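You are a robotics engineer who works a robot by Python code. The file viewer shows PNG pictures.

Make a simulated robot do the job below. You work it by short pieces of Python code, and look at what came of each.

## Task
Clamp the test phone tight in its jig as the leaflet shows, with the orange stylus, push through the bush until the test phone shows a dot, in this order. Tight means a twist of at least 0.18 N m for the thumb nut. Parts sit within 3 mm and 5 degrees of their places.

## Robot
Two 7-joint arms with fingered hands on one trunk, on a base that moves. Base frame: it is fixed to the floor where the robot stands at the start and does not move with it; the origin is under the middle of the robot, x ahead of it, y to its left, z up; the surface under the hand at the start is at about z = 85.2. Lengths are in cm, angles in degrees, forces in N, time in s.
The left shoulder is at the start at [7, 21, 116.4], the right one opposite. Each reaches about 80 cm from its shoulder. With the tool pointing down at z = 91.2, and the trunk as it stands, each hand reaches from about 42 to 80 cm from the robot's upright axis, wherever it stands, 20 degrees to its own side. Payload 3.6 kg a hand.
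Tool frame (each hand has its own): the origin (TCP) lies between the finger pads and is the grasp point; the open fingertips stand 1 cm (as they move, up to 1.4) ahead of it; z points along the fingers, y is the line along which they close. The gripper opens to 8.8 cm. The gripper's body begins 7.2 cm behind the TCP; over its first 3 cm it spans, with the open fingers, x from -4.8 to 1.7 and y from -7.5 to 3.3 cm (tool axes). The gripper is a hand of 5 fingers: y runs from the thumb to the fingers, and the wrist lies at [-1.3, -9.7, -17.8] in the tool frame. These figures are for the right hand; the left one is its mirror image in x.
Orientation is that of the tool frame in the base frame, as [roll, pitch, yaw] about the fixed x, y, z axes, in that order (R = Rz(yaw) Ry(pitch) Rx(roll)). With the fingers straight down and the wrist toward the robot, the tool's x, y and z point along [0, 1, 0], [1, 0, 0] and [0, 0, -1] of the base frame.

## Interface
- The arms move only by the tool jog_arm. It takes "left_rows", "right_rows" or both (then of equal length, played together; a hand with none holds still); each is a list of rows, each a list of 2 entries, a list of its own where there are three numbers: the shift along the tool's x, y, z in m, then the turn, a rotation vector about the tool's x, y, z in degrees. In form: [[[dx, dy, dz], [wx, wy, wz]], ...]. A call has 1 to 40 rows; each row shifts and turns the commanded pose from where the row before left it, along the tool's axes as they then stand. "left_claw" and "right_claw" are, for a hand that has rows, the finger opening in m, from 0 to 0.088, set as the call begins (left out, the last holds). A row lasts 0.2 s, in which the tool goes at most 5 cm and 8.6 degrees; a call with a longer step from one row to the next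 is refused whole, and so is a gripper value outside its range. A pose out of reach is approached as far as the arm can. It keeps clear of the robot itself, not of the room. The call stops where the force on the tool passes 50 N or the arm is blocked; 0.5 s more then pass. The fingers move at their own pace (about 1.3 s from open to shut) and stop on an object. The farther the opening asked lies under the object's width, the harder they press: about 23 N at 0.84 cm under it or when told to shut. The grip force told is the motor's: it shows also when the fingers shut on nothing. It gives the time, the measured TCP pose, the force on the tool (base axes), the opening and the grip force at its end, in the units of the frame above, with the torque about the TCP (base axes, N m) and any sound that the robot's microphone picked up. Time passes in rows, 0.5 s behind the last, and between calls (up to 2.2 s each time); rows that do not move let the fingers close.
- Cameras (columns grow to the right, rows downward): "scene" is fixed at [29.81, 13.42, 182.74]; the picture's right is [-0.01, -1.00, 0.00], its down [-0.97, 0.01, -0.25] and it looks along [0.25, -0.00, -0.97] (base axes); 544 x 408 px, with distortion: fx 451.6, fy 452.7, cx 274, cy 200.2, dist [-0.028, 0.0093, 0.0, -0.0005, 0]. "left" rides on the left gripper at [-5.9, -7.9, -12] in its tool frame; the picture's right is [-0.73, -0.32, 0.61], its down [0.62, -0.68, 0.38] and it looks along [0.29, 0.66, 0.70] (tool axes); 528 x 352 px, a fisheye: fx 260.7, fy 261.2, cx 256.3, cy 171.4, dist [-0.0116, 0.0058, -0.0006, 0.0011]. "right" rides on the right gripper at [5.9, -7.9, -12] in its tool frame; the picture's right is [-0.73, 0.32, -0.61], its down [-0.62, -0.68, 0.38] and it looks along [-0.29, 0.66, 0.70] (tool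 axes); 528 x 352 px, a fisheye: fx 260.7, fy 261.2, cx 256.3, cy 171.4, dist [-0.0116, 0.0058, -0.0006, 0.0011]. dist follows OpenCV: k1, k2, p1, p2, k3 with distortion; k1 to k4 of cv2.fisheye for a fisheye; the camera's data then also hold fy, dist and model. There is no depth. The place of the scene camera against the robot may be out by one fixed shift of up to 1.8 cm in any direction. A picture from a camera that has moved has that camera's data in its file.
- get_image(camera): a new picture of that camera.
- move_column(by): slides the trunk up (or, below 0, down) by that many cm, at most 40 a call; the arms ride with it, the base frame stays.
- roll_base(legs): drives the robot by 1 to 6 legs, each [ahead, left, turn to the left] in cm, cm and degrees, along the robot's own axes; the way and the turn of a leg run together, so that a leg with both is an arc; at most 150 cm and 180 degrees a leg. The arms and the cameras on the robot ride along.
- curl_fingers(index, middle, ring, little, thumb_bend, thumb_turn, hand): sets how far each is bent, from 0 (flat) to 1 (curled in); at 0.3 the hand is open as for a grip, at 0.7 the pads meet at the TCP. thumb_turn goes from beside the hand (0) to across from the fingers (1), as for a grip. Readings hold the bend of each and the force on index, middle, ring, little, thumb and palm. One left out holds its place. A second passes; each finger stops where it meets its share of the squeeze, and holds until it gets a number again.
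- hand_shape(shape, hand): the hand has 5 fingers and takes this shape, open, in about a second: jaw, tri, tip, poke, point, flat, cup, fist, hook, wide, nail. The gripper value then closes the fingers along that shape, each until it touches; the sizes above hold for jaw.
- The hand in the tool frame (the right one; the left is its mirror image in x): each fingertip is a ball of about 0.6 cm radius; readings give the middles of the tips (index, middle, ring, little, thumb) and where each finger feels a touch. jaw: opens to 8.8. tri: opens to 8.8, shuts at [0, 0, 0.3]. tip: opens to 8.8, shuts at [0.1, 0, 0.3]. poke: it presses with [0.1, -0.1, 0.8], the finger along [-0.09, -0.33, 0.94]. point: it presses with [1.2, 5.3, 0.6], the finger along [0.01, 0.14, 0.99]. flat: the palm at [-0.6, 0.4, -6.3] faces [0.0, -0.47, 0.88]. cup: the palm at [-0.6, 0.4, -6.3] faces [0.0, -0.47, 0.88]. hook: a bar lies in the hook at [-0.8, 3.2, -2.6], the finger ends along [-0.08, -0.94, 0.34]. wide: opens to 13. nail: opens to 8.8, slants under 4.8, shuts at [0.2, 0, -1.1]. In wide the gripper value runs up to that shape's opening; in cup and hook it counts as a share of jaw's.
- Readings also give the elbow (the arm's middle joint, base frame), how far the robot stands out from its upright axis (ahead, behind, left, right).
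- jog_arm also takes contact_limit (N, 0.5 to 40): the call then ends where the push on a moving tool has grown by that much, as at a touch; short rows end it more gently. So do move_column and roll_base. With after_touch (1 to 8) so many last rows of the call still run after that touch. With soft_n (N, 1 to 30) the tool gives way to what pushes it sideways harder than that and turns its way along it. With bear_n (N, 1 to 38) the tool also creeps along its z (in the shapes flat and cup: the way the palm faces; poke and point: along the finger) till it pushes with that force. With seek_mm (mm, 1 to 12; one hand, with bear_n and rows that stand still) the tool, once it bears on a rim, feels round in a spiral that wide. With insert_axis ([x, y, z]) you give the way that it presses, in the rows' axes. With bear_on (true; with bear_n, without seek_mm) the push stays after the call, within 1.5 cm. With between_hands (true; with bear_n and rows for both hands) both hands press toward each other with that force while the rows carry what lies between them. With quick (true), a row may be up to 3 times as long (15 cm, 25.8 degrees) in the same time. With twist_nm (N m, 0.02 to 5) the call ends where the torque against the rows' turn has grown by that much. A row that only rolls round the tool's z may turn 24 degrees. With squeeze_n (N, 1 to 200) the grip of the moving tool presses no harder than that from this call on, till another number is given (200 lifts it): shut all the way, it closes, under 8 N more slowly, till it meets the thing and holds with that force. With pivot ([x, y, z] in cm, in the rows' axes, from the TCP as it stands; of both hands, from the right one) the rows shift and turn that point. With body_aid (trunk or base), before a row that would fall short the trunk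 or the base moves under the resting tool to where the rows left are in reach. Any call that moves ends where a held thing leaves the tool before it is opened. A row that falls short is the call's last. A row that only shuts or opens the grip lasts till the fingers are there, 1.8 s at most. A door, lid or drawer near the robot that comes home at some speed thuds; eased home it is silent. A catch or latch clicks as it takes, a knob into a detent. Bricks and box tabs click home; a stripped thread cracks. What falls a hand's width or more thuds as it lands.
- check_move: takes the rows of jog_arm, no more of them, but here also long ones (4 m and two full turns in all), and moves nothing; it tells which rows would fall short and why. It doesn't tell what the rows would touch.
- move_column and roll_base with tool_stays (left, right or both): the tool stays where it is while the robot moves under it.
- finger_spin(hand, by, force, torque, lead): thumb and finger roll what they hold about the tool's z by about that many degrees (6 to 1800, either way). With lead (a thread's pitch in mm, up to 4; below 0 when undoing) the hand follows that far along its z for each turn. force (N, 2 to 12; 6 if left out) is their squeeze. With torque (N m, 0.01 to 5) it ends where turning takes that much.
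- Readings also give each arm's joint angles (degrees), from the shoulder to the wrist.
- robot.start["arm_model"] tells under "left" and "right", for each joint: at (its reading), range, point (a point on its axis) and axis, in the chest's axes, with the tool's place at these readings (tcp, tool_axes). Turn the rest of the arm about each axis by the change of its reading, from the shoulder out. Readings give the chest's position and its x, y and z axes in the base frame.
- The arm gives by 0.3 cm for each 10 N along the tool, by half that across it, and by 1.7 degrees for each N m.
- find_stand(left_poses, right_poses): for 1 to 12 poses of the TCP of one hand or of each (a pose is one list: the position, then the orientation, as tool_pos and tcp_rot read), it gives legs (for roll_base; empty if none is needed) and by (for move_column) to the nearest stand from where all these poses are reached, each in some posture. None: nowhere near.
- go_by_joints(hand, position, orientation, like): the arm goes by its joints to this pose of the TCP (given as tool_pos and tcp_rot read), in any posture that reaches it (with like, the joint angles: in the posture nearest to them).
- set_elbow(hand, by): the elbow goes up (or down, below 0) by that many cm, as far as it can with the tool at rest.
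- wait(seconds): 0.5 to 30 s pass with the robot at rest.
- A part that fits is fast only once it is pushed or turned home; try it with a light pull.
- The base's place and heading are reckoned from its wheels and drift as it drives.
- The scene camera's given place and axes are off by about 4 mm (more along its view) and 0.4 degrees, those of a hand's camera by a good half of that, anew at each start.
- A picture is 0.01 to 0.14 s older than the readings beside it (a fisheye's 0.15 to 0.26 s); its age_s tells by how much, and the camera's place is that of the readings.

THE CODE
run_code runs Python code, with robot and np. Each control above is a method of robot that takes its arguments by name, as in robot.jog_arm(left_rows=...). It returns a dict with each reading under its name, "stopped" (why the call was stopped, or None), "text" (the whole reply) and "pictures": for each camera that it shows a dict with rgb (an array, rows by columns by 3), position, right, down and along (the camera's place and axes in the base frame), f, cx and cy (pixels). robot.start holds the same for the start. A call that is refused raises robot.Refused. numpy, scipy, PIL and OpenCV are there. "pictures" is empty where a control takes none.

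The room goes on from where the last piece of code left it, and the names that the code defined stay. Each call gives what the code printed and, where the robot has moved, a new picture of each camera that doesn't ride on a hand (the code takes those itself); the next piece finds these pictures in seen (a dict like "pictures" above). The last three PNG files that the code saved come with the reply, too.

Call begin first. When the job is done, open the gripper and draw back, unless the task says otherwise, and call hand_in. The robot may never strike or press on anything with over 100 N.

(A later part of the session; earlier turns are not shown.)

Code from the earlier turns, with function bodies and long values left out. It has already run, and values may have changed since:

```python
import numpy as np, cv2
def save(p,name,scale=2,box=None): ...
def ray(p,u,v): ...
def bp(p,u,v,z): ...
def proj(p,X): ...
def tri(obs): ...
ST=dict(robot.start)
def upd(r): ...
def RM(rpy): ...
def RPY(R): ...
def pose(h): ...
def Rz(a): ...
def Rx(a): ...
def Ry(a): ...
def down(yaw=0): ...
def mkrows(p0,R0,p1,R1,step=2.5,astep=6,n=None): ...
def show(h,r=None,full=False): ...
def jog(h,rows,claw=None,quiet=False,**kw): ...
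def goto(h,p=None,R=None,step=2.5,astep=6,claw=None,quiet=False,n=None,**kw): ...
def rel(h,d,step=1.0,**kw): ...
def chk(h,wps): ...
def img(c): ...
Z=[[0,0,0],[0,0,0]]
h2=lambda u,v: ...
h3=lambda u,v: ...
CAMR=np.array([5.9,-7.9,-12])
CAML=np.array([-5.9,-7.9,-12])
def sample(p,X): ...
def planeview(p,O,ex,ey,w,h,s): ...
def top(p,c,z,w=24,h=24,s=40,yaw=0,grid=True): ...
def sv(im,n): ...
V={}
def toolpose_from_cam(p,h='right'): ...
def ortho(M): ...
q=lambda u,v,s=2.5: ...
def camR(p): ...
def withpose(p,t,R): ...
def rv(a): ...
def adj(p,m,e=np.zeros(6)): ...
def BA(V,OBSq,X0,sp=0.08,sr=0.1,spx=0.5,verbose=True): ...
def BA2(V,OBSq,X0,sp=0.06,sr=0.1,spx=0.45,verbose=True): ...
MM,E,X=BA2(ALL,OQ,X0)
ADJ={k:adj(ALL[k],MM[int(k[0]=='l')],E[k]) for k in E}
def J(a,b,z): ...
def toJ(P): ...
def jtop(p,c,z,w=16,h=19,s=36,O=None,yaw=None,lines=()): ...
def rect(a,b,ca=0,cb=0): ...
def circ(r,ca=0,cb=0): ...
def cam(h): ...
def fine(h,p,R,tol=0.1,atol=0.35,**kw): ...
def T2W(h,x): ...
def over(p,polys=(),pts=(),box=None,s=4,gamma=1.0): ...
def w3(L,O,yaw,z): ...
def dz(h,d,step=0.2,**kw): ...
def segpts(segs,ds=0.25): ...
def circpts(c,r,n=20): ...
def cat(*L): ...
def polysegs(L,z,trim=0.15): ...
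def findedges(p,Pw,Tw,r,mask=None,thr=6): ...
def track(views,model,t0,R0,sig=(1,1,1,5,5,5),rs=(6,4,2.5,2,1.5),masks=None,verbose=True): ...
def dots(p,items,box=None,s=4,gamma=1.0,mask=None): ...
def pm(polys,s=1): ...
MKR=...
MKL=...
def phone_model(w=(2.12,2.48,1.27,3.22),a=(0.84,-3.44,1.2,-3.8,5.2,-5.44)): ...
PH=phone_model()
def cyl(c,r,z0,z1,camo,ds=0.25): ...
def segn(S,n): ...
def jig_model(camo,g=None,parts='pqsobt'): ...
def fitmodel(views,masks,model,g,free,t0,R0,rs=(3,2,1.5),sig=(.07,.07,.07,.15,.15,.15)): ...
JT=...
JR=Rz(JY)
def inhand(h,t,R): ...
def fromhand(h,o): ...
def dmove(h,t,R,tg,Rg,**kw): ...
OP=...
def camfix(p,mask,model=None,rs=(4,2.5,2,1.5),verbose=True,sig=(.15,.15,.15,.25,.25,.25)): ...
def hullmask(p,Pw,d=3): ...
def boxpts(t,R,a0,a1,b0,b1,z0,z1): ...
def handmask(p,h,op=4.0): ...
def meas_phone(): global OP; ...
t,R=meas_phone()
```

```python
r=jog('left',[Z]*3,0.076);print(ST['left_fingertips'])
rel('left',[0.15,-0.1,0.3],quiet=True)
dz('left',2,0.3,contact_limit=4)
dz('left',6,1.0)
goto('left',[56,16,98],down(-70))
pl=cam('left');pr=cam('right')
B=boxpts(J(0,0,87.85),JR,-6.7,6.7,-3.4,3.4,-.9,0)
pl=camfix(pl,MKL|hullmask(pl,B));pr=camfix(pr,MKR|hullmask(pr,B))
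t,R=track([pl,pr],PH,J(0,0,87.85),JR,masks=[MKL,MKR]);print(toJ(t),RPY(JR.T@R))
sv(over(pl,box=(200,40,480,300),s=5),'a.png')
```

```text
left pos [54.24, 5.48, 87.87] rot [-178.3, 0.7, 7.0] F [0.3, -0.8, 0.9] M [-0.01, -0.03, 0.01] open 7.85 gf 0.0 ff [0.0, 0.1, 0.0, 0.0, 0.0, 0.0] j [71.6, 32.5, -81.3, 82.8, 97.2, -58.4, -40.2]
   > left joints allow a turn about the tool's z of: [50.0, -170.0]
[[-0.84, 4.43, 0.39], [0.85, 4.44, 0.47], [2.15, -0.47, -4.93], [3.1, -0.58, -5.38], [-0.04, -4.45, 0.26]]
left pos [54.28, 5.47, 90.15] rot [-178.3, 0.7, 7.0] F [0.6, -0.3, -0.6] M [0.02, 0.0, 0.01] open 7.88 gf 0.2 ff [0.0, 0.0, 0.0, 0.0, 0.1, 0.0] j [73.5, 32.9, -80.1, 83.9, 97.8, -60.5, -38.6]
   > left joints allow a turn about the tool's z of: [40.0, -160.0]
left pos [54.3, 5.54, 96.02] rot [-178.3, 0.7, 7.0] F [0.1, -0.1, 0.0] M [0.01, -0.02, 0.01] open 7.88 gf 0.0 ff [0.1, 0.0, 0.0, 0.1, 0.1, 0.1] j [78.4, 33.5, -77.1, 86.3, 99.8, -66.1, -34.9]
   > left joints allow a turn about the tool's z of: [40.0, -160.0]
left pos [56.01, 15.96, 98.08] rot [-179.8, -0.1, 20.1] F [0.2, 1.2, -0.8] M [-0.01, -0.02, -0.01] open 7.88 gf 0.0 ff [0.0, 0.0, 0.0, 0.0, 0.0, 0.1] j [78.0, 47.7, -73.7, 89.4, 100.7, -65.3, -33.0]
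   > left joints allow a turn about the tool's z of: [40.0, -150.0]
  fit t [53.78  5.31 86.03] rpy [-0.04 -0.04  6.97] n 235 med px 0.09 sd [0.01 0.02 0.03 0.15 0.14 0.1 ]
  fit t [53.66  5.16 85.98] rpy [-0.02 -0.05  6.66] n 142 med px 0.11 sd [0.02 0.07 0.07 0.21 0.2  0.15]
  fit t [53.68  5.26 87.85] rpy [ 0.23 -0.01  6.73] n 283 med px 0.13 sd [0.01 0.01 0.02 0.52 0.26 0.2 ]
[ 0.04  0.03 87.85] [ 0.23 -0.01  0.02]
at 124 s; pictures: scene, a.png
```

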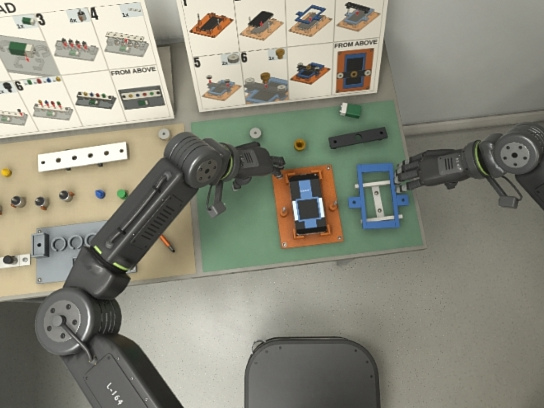

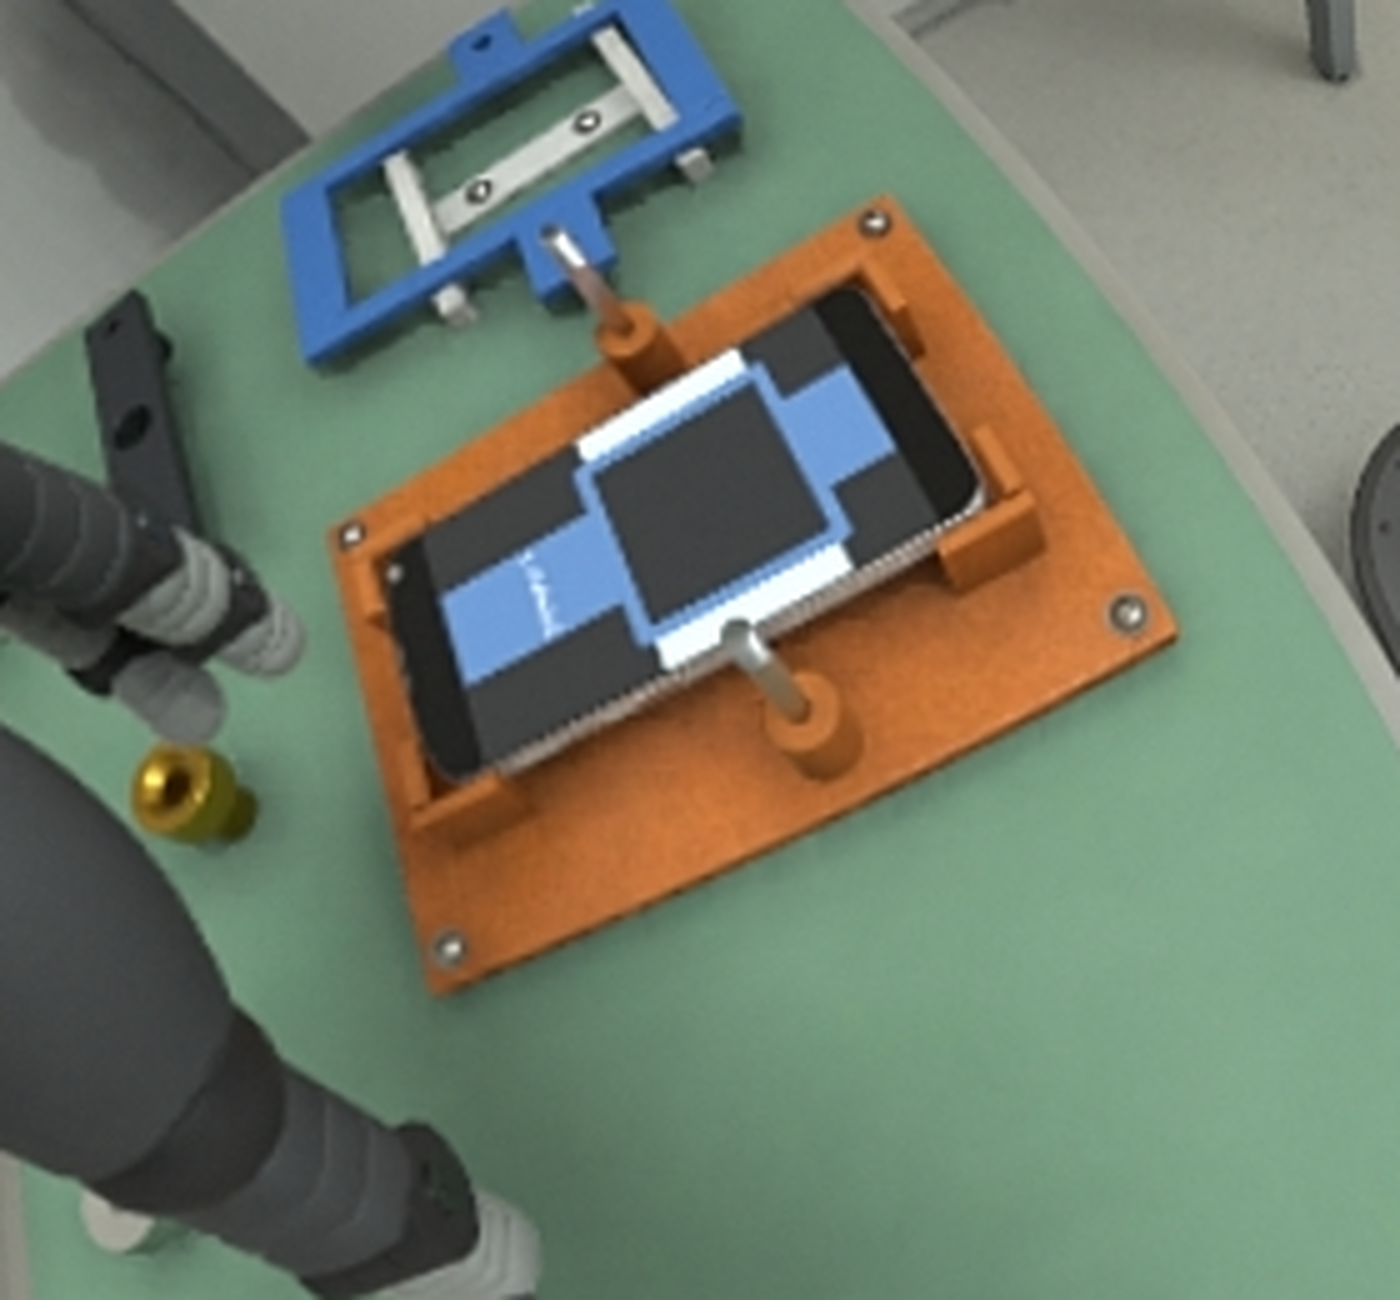

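```python
FC=(X['fhL']+X['fhR'])/2; d=X['fhL']-X['fhR']; FY=np.degrees(np.arctan2(d[1],d[0]))-90; print(FC,FY)
sv(np.hstack([jtop(ADJ[k],(1.3,0),86.87,15,17,42,O=FC,yaw=FY) for k in('b','j','g')]),'a.png')
save(V['j'],'b.png',9,(125,135,285,275))
```

```text
[ 54.31 -10.5   86.88] 2.3219757118852726
at 124 s; pictures: a.png, b.png
```

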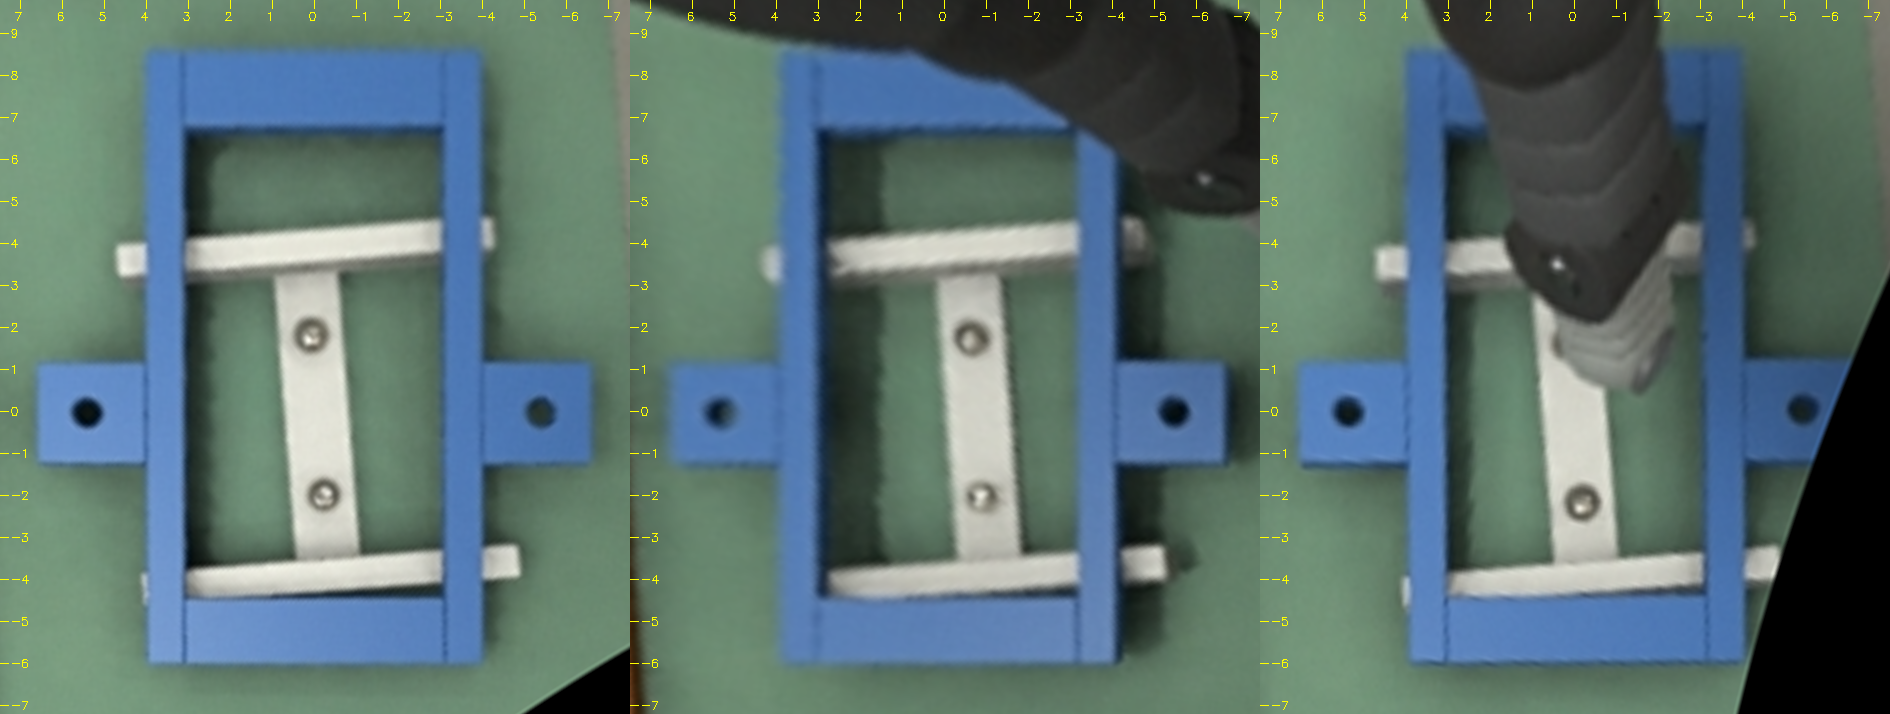

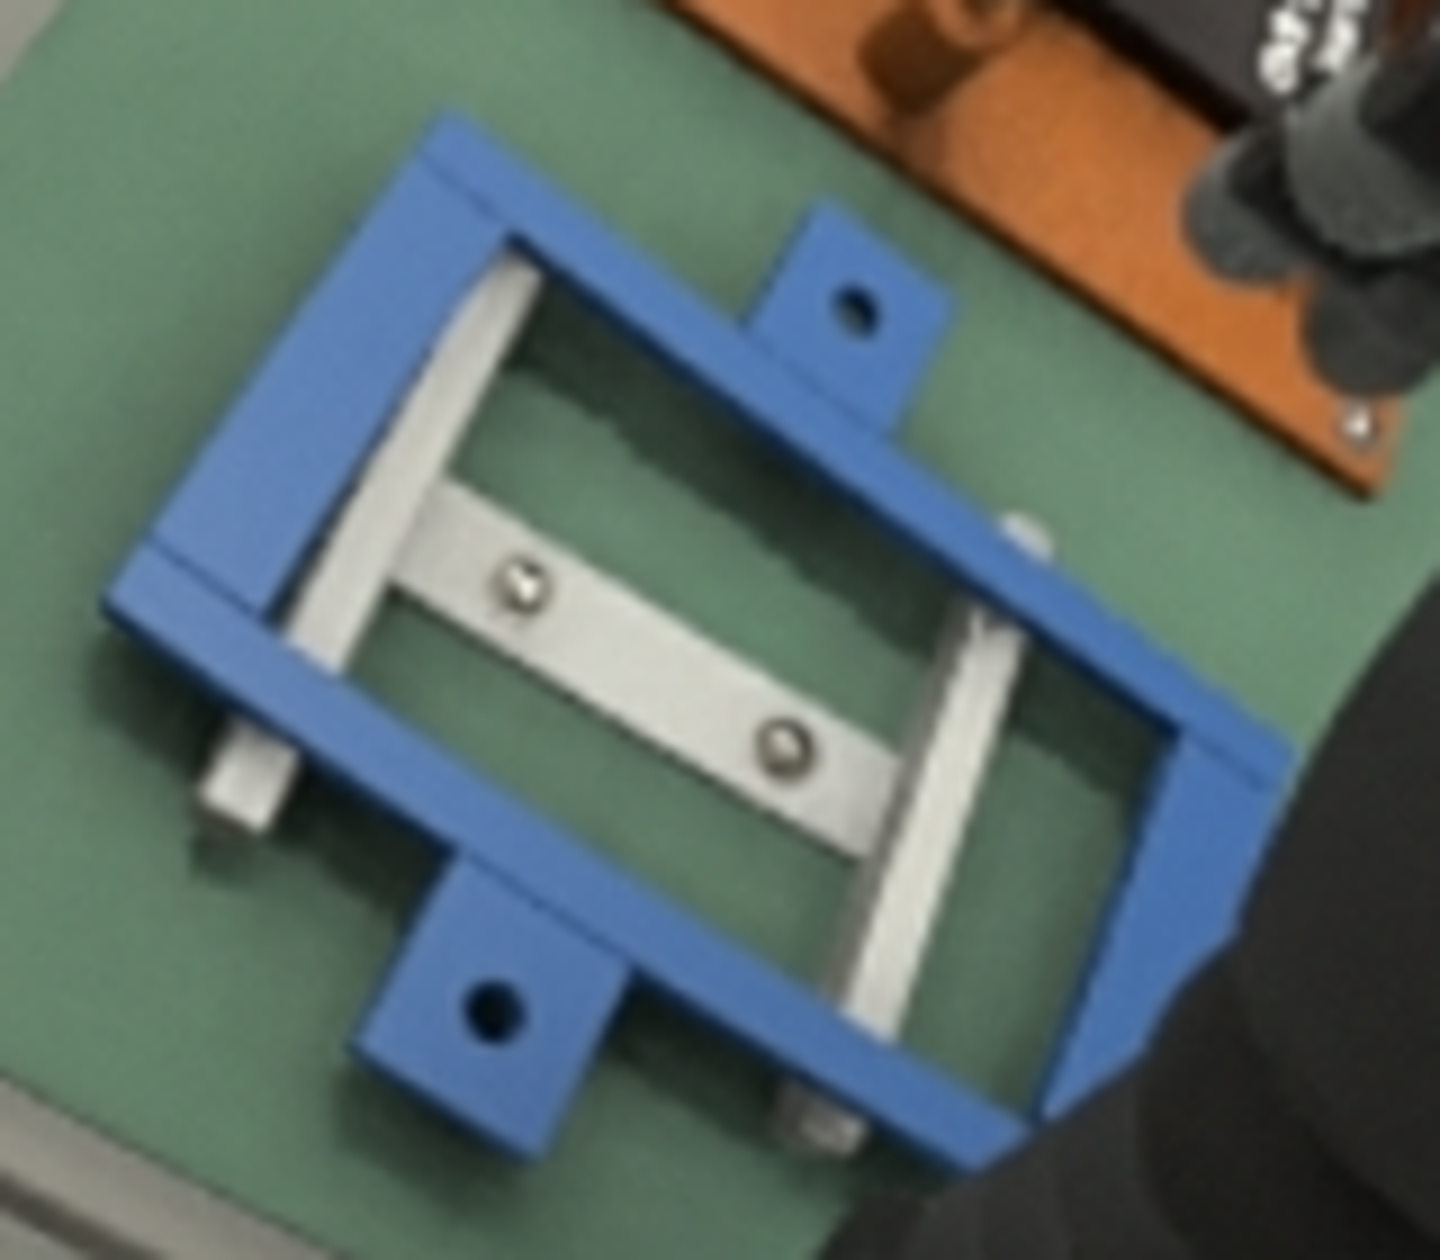

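```python
print('cabinet',tri([(ADJ['b'],*q(690,803)),(ADJ['a'],*q(678,835)),(ADJ['c'],*q(718,812)),(ADJ['f'],*q(745,778))]))
FP=dict(a0=-6.0,a1=8.6,b=4.0,w0=-4.45,w1=6.75,wb=3.1,la=1.2,lb=6.6,hb=5.4,hr=0.36,th=0.6)
def frame_model(camo,g=None):
    g=g or FP;a0,a1,b,la,lb,th=g['a0'],g['a1'],g['b'],g['la'],g['lb'],g['th']
    out=[(a1,b),(a1,-b),(la,-b),(la,-lb),(-la,-lb),(-la,-b),(a0,-b),(a0,b),(-la,b),(-la,lb),(la,lb),(la,b),(a1,b)]
    inn=[(g['w1'],g['wb']),(g['w0'],g['wb']),(g['w0'],-g['wb']),(g['w1'],-g['wb']),(g['w1'],g['wb'])]
    L=[]
    for poly,ns in((out,[24,22,7,7,7,14,24,14,7,7,7,22]),(inn,[30,18,30,18])):
        for (A,B),n in zip(polysegs(poly,0,0.2),ns):
            d=B-A;nrm=np.array([-d[1],d[0],0]);z=-th if nrm@(camo-A)>0 else 0
            L.append(segn([(A+[0,0,z],B+[0,0,z])],n))
    for sg in(1,-1):L.append(circpts([0,sg*g['hb'],0],g['hr'],14))
    return cat(*L)
ks=['b','j','g','f','le']
FP,FTt,FR,EE=fitmodel([ADJ[k] for k in ks],[MKL if k[0]=='l' else MKR for k in ks],frame_model,FP,[k for k in FP if k not in('hb',)],FC.copy(),Rz(FY),rs=(2.5,1.5))
sv(dots(ADJ['j'],[(frame_model,FTt+EE[1,:3],rv(EE[1,3:])@FR)],box=(125,135,285,275),s=8),'a.png')
FY=RPY(FR)[2];GP=FTt+Rz(FY)@np.array([2.55,0,0])
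chk('left',[([56,0,98],down(FY-90)),([GP[0],GP[1],97],down(FY-90)),([GP[0],GP[1],86.6],down(FY-90))])
```

```text
cabinet (array([ 90.96, -98.91,  -0.55]), [0.33, 0.36, 2.58, 1.93])
{'a0': -5.961, 'a1': 8.625, 'b': 3.987, 'w0': -4.414, 'w1': 6.828, 'wb': 3.119, 'la': 1.182, 'lb': 6.587, 'hb': 5.4, 'hr': 0.338, 'th': 0.056} [ 54.31 -10.51  86.89] [-0.02 -0.13  2.46]
[[-0.03  0.03 -0.02  0.03 -0.01  0.  ]
 [-0.01 -0.03 -0.01  0.02  0.07 -0.07]
 [ 0.03 -0.   -0.   -0.    0.02  0.12]
 [-0.01 -0.01  0.02  0.01 -0.04 -0.04]
 [ 0.02  0.02  0.01 -0.06 -0.05 -0.01]]
every row is in reach
left fingertips at the last pose, as now bent (base frame): [[56.2, -14.9, 86.2], [57.8, -14.8, 86.2], [58.9, -9.8, 91.3], [59.8, -9.6, 91.8], [56.7, -6.0, 86.3]]
at 124 s; pictures: scene, a.png
```

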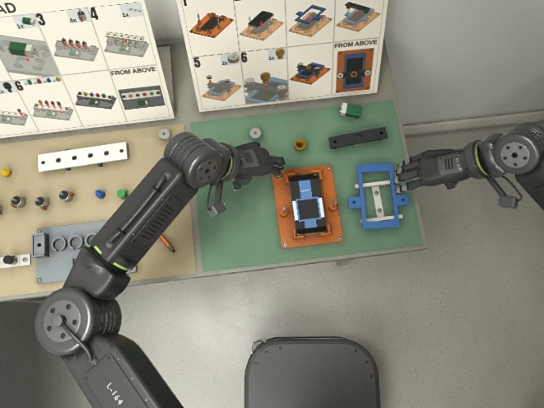

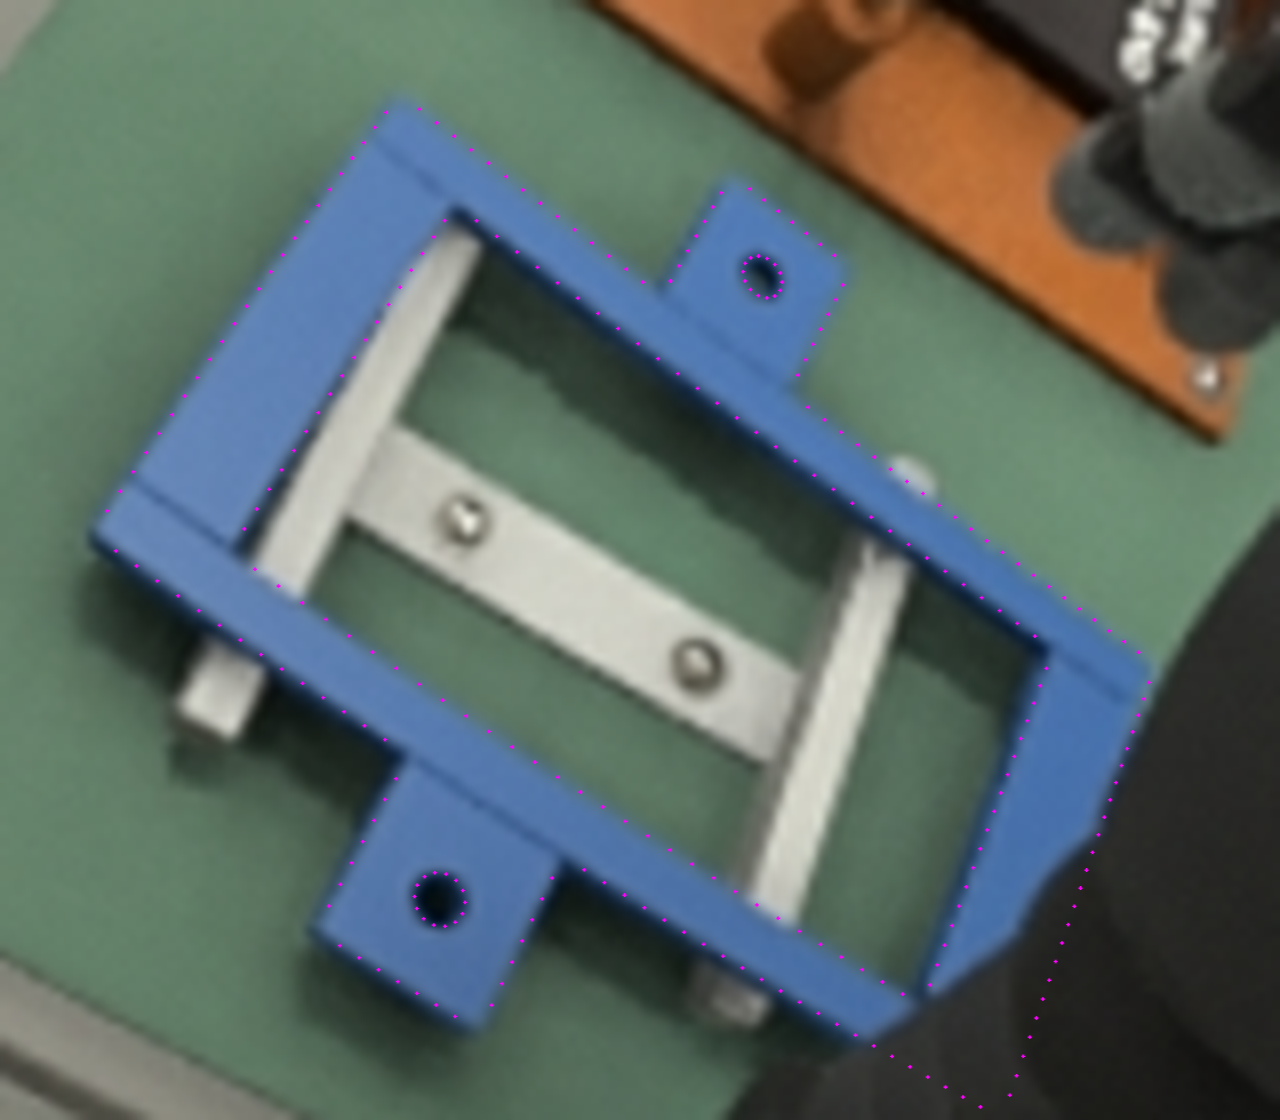

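```python
goto('right',[56,-27,95],down(90),quiet=True)
goto('left',[56.5,0,98],down(FY-90),quiet=True,claw=0.088)
goto('left',[GP[0],GP[1],96],down(FY-90),quiet=True)
fine('left',np.array([GP[0],GP[1],88.8]),down(FY-90),step=1.2)
print(ST['left_fingertips'])
def frame_model(camo,g=None,face=None):
    g=g or FP;a0,a1,b,la,lb=g['a0'],g['a1'],g['b'],g['la'],g['lb']
    out=[(a1,b),(a1,-b),(la,-b),(la,-lb),(-la,-lb),(-la,-b),(a0,-b),(a0,b),(-la,b),(-la,lb),(la,lb),(la,b),(a1,b)]
    inn=[(g['w1'],g['wb']),(g['w0'],g['wb']),(g['w0'],-g['wb']),(g['w1'],-g['wb']),(g['w1'],g['wb'])]
    L=[]
    for poly,ns in((out,[24,22,7,7,7,14,24,14,7,7,7,22]),(inn,[30,18,30,18])):
        for (A,B),n in zip(polysegs(poly,0,0.2),ns):
            d=B-A;nrm=np.array([-d[1],d[0],0])/np.linalg.norm(d);v=camo-A;f=nrm@v/v[2]
            if f>0.03:
                if face is None: continue
                L.append(segn([(A+[0,0,-face],B+[0,0,-face])],n))
            else: L.append(segn([(A,B)],n))
    for sg in(1,-1):L.append(circpts([0,sg*g['hb'],0],g['hr'],20))
    return cat(*L)
pl=cam('left');pr=cam('right');tips=T2W('left',ST['left_fingertips'])
t,R=track([pl],frame_model,FTt,FR,sig=(.2,.2,.2,.3,.3,.3),masks=[MKL]);
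sv(dots(pl,[(frame_model,t,R)],box=(170,60,480,352)),'a.png')
sv(over(pr,[],list(tips),box=(120,30,340,230),s=5),'b.png')
```

```text
left pos [56.88, -10.38, 88.7] rot [179.9, -0.1, 2.3] F [-0.1, -1.4, 0.8] M [-0.02, -0.01, 0.0] open 8.49 gf 0.0 ff [0.1, 0.0, 0.0, 0.0, 0.1, 0.0] j [75.1, 4.4, -81.3, 56.7, 98.0, -58.9, -43.8]
   > left joints allow a turn about the tool's z of: [20.0, -130.0]
[[-0.83, 4.81, 0.31], [0.78, 4.91, 0.4], [2.09, -0.6, -4.73], [3.02, -0.71, -5.2], [0.02, -5.01, 0.12]]
  fit t [ 54.41 -10.45  86.71] rpy [-0.17 -0.13  2.46] n 140 med px 0.08 sd [0.01 0.01 0.02 0.16 0.17 0.1 ]
at 132 s; pictures: scene, a.png, b.png
```

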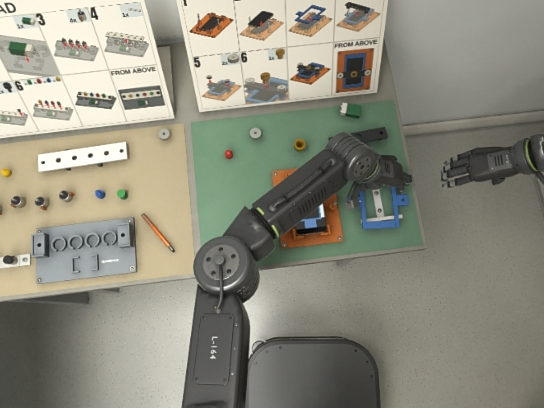

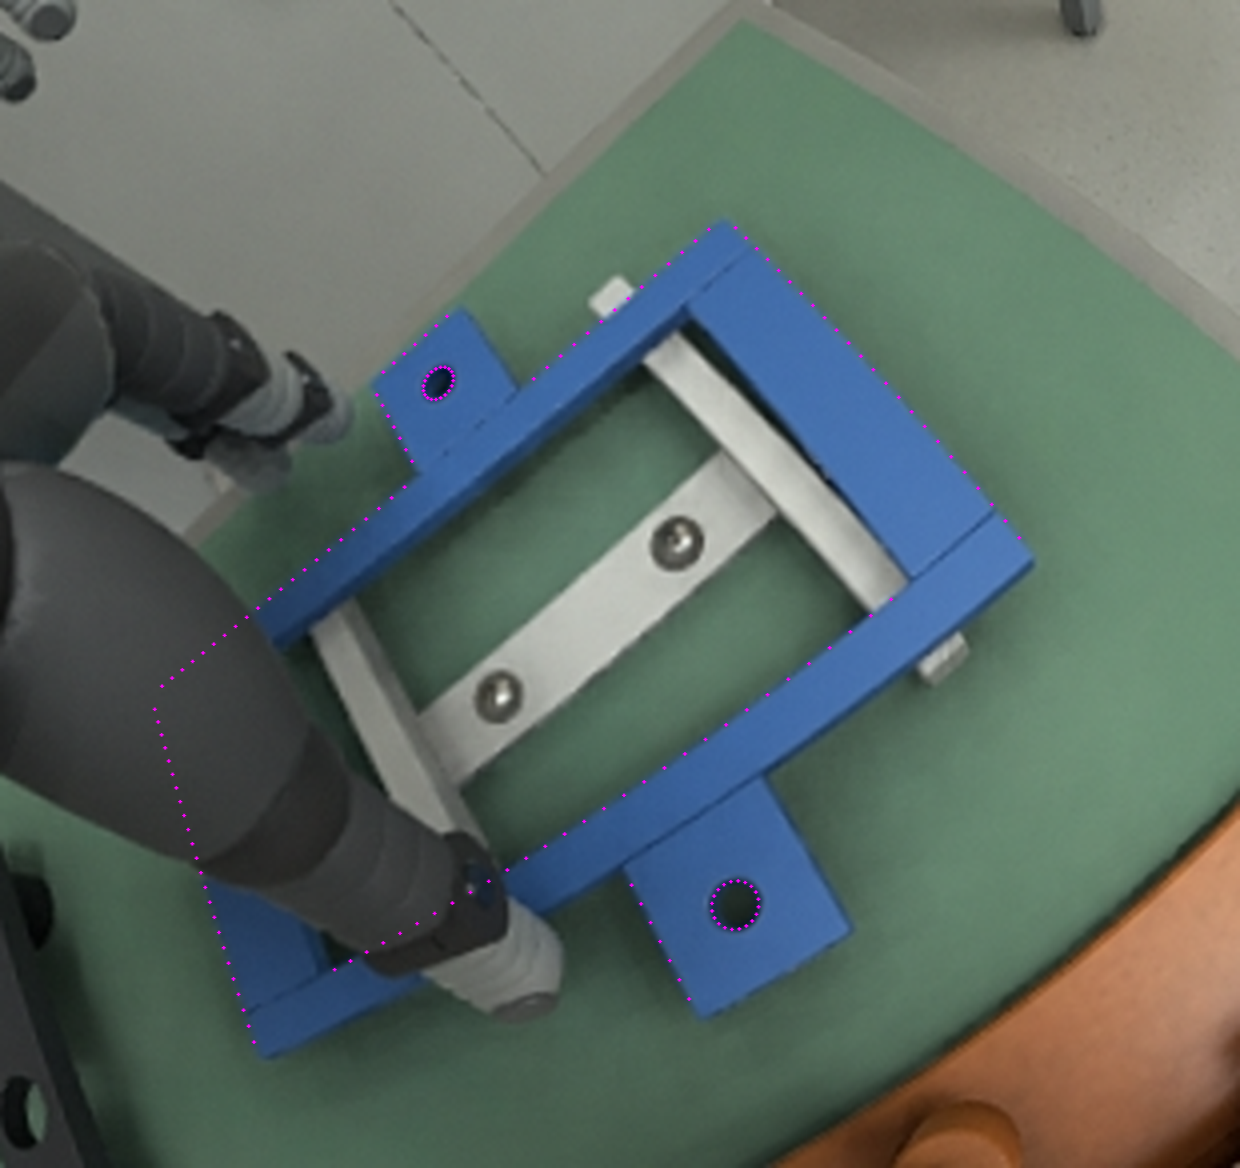

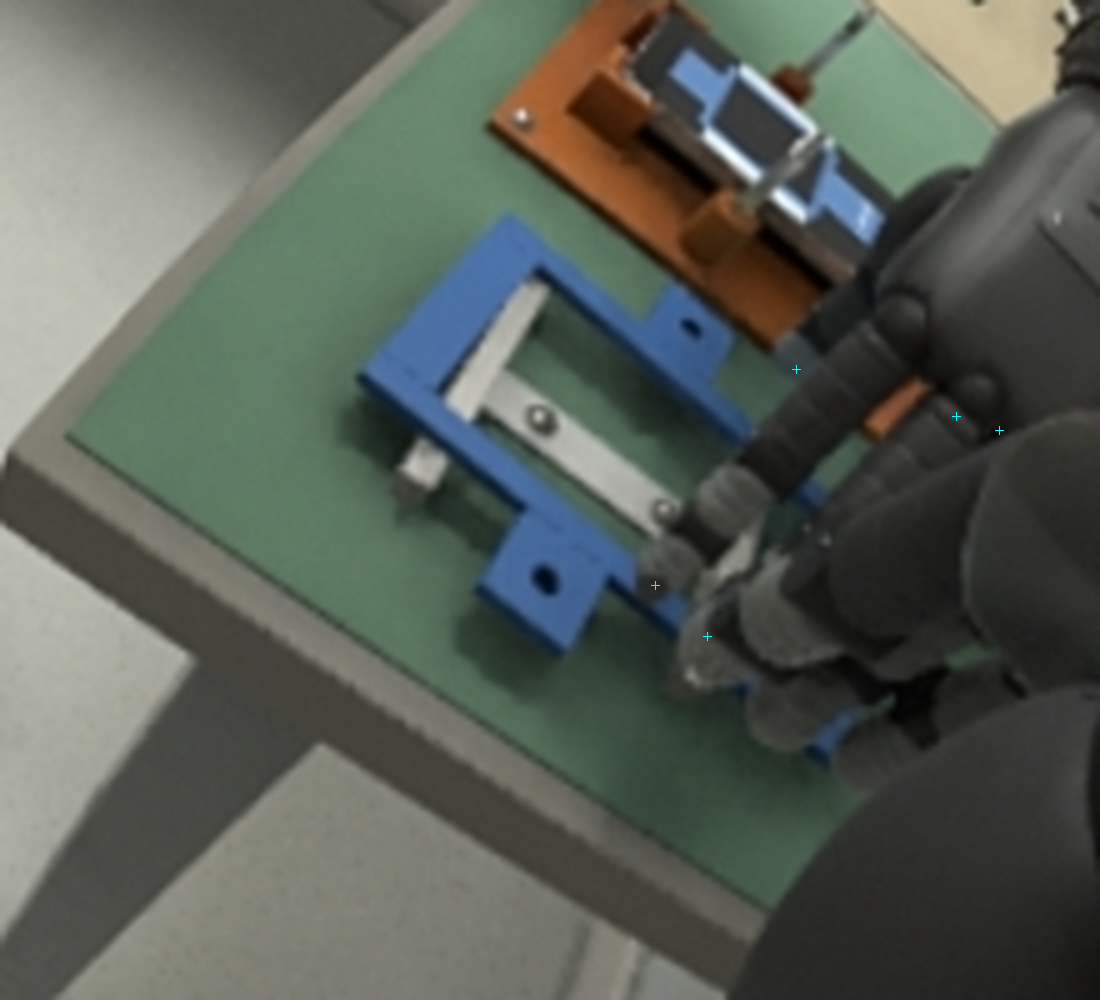

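```python
r=dz('left',-1.85,0.15,contact_limit=2.5)
print(ST['left_fingertips'],ST.get('left_touch'))
goto('right',[58,-27,95],down(90),quiet=True)
pl=cam('left');pr=cam('right');tips=T2W('left',ST['left_fingertips'])
t,R=track([pl],frame_model,FTt,FR,sig=(.2,.2,.2,.3,.3,.3),masks=[MKL]);print(inhand('left',t,R)[0])
sv(dots(pl,[(frame_model,t,R)],box=(170,60,480,352)),'a.png')
sv(over(pr,[],list(tips),box=(140,50,320,210),s=6),'b.png')
```

```text
left pos [56.87, -10.41, 86.9] rot [179.9, -0.1, 2.3] F [-0.8, 0.7, -0.9] M [0.03, 0.0, 0.01] open 8.49 gf 0.0 ff [0.1, 0.0, 0.0, 0.1, 0.1, 0.1] j [73.3, 3.4, -81.2, 54.3, 97.5, -58.0, -45.8]
   > left joints allow a turn about the tool's z of: [20.0, -130.0]
[[-0.83, 4.81, 0.31], [0.78, 4.91, 0.4], [2.09, -0.6, -4.73], [3.02, -0.71, -5.2], [0.02, -5.01, 0.12]] [[-0.79, 3.46, 0.25], [0.75, 3.44, 0.38], None, None, [0.04, -3.2, 0.29]]
  fit t [ 54.19 -10.56  87.06] rpy [-0.13 -0.16  2.38] n 126 med px 0.08 sd [0.01 0.01 0.02 0.15 0.16 0.1 ]
[-2.71  0.03 -0.16]
at 136 s; pictures: scene, a.png, b.png
```

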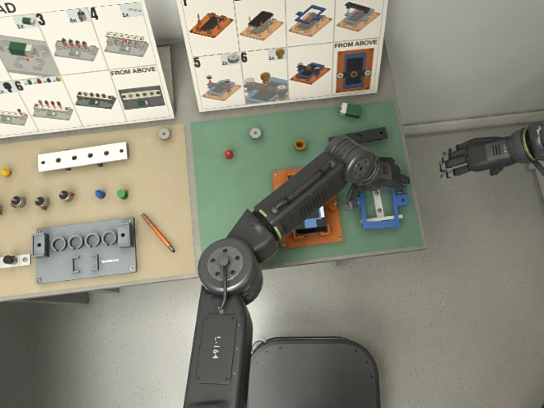

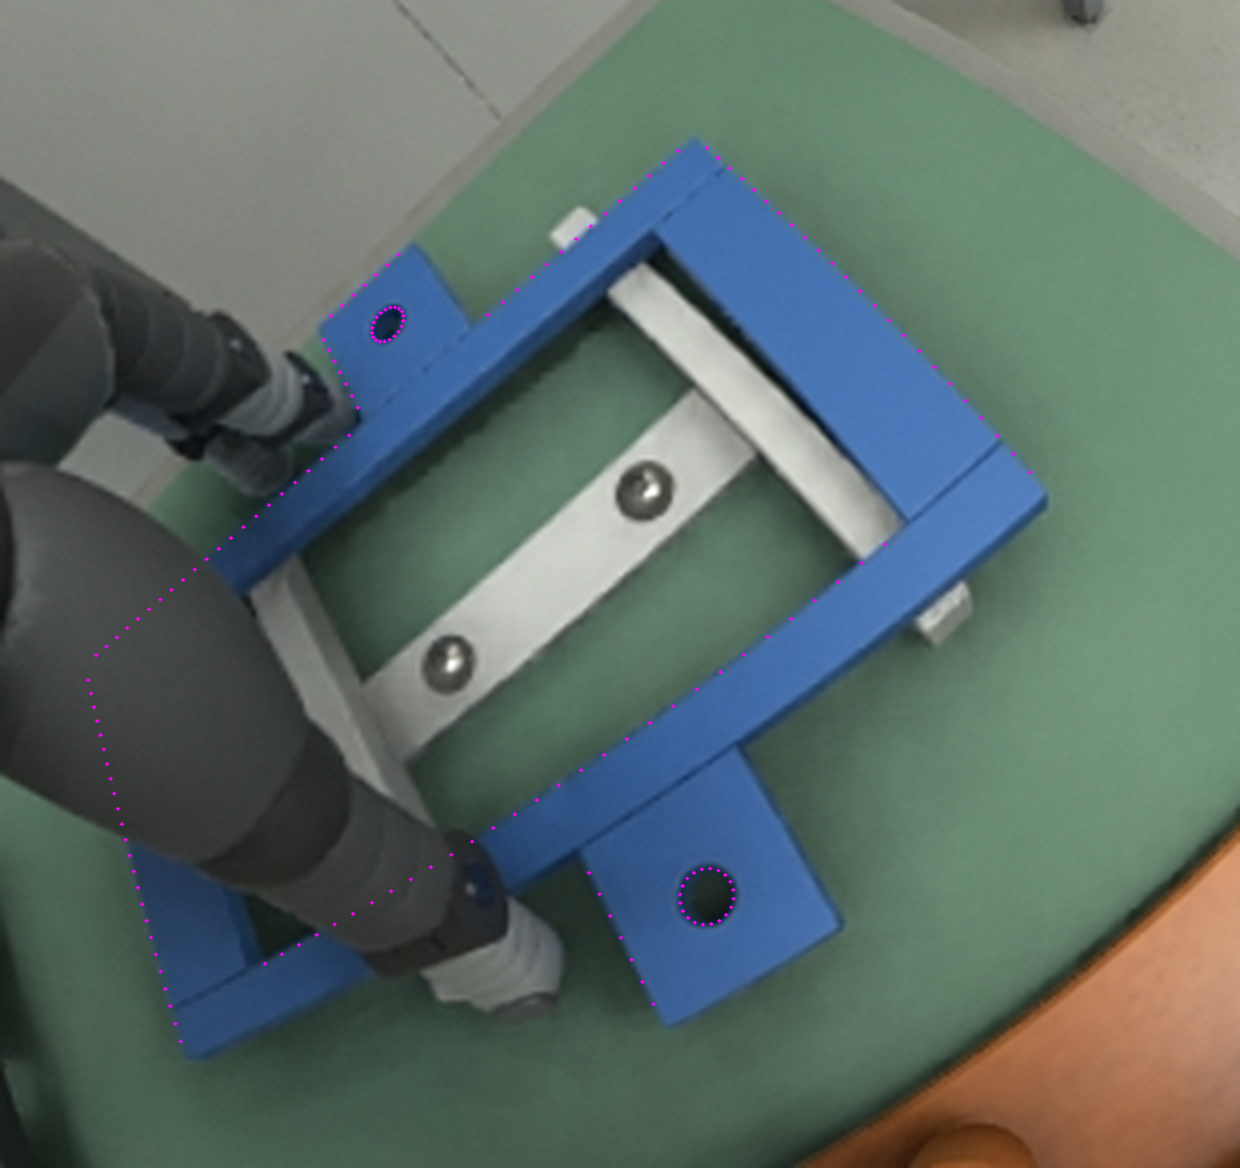

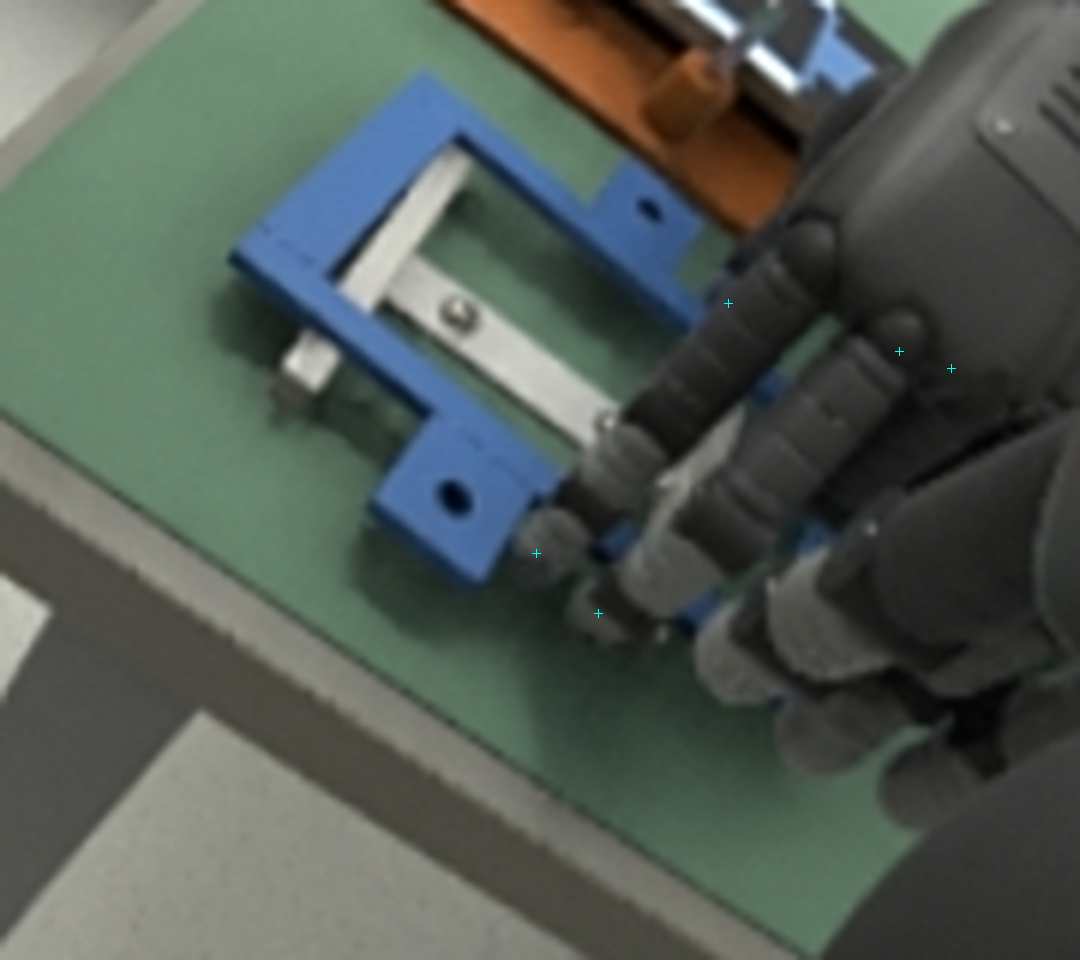

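```python
def upd(r):
    for k in('left_touch','right_touch'): ST.pop(k,None)
    for k,v in r.items():
        if k not in('pictures',): ST[k]=v
    return r
def cam(h):
    p=img(h); a=adj(p,MM[int(h=='left')]); a['tool']=toolpose_from_cam(p,h); return a
TCT={'right':CAMR*1.0,'left':CAML*1.0}
def intool(p,t,R):
    tp,Rt=p['tool'];return Rt.T@(t-tp),Rt.T@R
def fromtool(p,o):
    tp,Rt=p['tool'];return tp+Rt@o[0],Rt@o[1]
r=jog('left',[Z]*2,0.0,squeeze_n=12)
r=jog('left',[Z]*2);print(ST['left_fingertips'],ST.get('left_touch'))
pl=cam('left');t,R=track([pl],frame_model,FTt,FR,sig=(.3,.3,.3,3,3,3),masks=[MKL]);OF=intool(pl,t,R);print(OF[0],RPY(OF[1]))
dz('left',1.2,0.3,contact_limit=5)
r=jog('left',[Z]*3);print(ST['left_mean force'],ST['left_fingertips'],ST.get('left_touch'))
pl=cam('left');t,R=track([pl],frame_model,*fromtool(pl,OF),sig=(.3,.3,.3,5,8,3),rs=(8,6,4,2.5,1.5),masks=[MKL]);OF=intool(pl,t,R);print(OF[0],RPY(OF[1]))
sv(dots(pl,[(frame_model,t,R)],box=(170,60,480,352)),'a.png')
```

```text
left pos [56.9, -10.41, 86.93] rot [179.9, -0.1, 2.3] F [-0.6, 0.7, 0.6] M [0.05, 0.0, 0.0] open 7.76 gf 11.9 ff [4.2, 6.2, 0.0, 0.0, 10.7, 0.1] j [73.3, 3.3, -81.2, 54.1, 97.5, -58.0, -45.9]
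   > left joints allow a turn about the tool's z of: [20.0, -130.0]
left pos [56.77, -10.29, 87.01] rot [179.9, -0.1, 2.3] F [-0.5, -0.4, 2.2] M [0.03, 0.0, 0.03] open 7.82 gf 12.2 ff [3.8, 7.0, 0.1, 0.0, 10.3, 0.0] j [73.3, 3.6, -81.2, 54.5, 97.5, -58.0, -45.8]
   > left joints allow a turn about the tool's z of: [20.0, -130.0]
[[-0.78, 4.52, 0.41], [0.83, 4.41, 0.28], [2.11, -0.46, -5.41], [2.95, -0.61, -5.78], [-0.04, -4.44, 0.34]] [[-0.74, 3.98, 0.25], [0.77, 4.01, 0.29], None, None, [0.07, -4.01, 0.24]]
  fit t [ 54.28 -10.75  86.97] rpy [-0.22 -0.17  2.7 ] n 125 med px 0.10 sd [0.01 0.02 0.02 0.17 0.19 0.12]
[-2.53  0.18  0.12] [179.93   0.04  -0.3 ]
left pos [56.83, -10.34, 88.1] rot [179.9, -0.1, 2.3] F [-0.6, -0.1, -0.9] M [0.01, 0.0, 0.0] open 7.82 gf 12.3 ff [3.4, 6.7, 0.1, 0.0, 10.2, 0.1] j [74.2, 4.0, -80.8, 55.8, 97.3, -58.7, -44.4]
   > left joints allow a turn about the tool's z of: [20.0, -130.0]
left pos [56.83, -10.35, 88.1] rot [179.9, -0.1, 2.3] F [0.4, -0.5, -0.1] M [0.0, 0.0, 0.0] open 7.82 gf 12.7 ff [3.5, 7.0, 0.0, 0.0, 10.6, 0.0] j [74.2, 4.0, -80.8, 55.8, 97.3, -58.7, -44.5]
   > left joints allow a turn about the tool's z of: [20.0, -130.0]
[0.11, 0.1, -0.48] [[-0.78, 4.52, 0.41], [0.83, 4.41, 0.28], [2.11, -0.46, -5.41], [3.16, -0.62, -5.88], [-0.04, -4.44, 0.34]] [[-0.72, 4.03, 0.26], [0.79, 3.98, 0.4], None, None, [0.03, -3.93, 0.25]]
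  fit t [ 54.25 -10.64  87.85] rpy [-0.39 -3.42  2.45] n 126 med px 0.10 sd [0.01 0.01 0.02 0.18 0.19 0.11]
[-2.51  0.17  0.3 ] [179.75   3.29  -0.02]
at 141 s; pictures: scene, a.png
```

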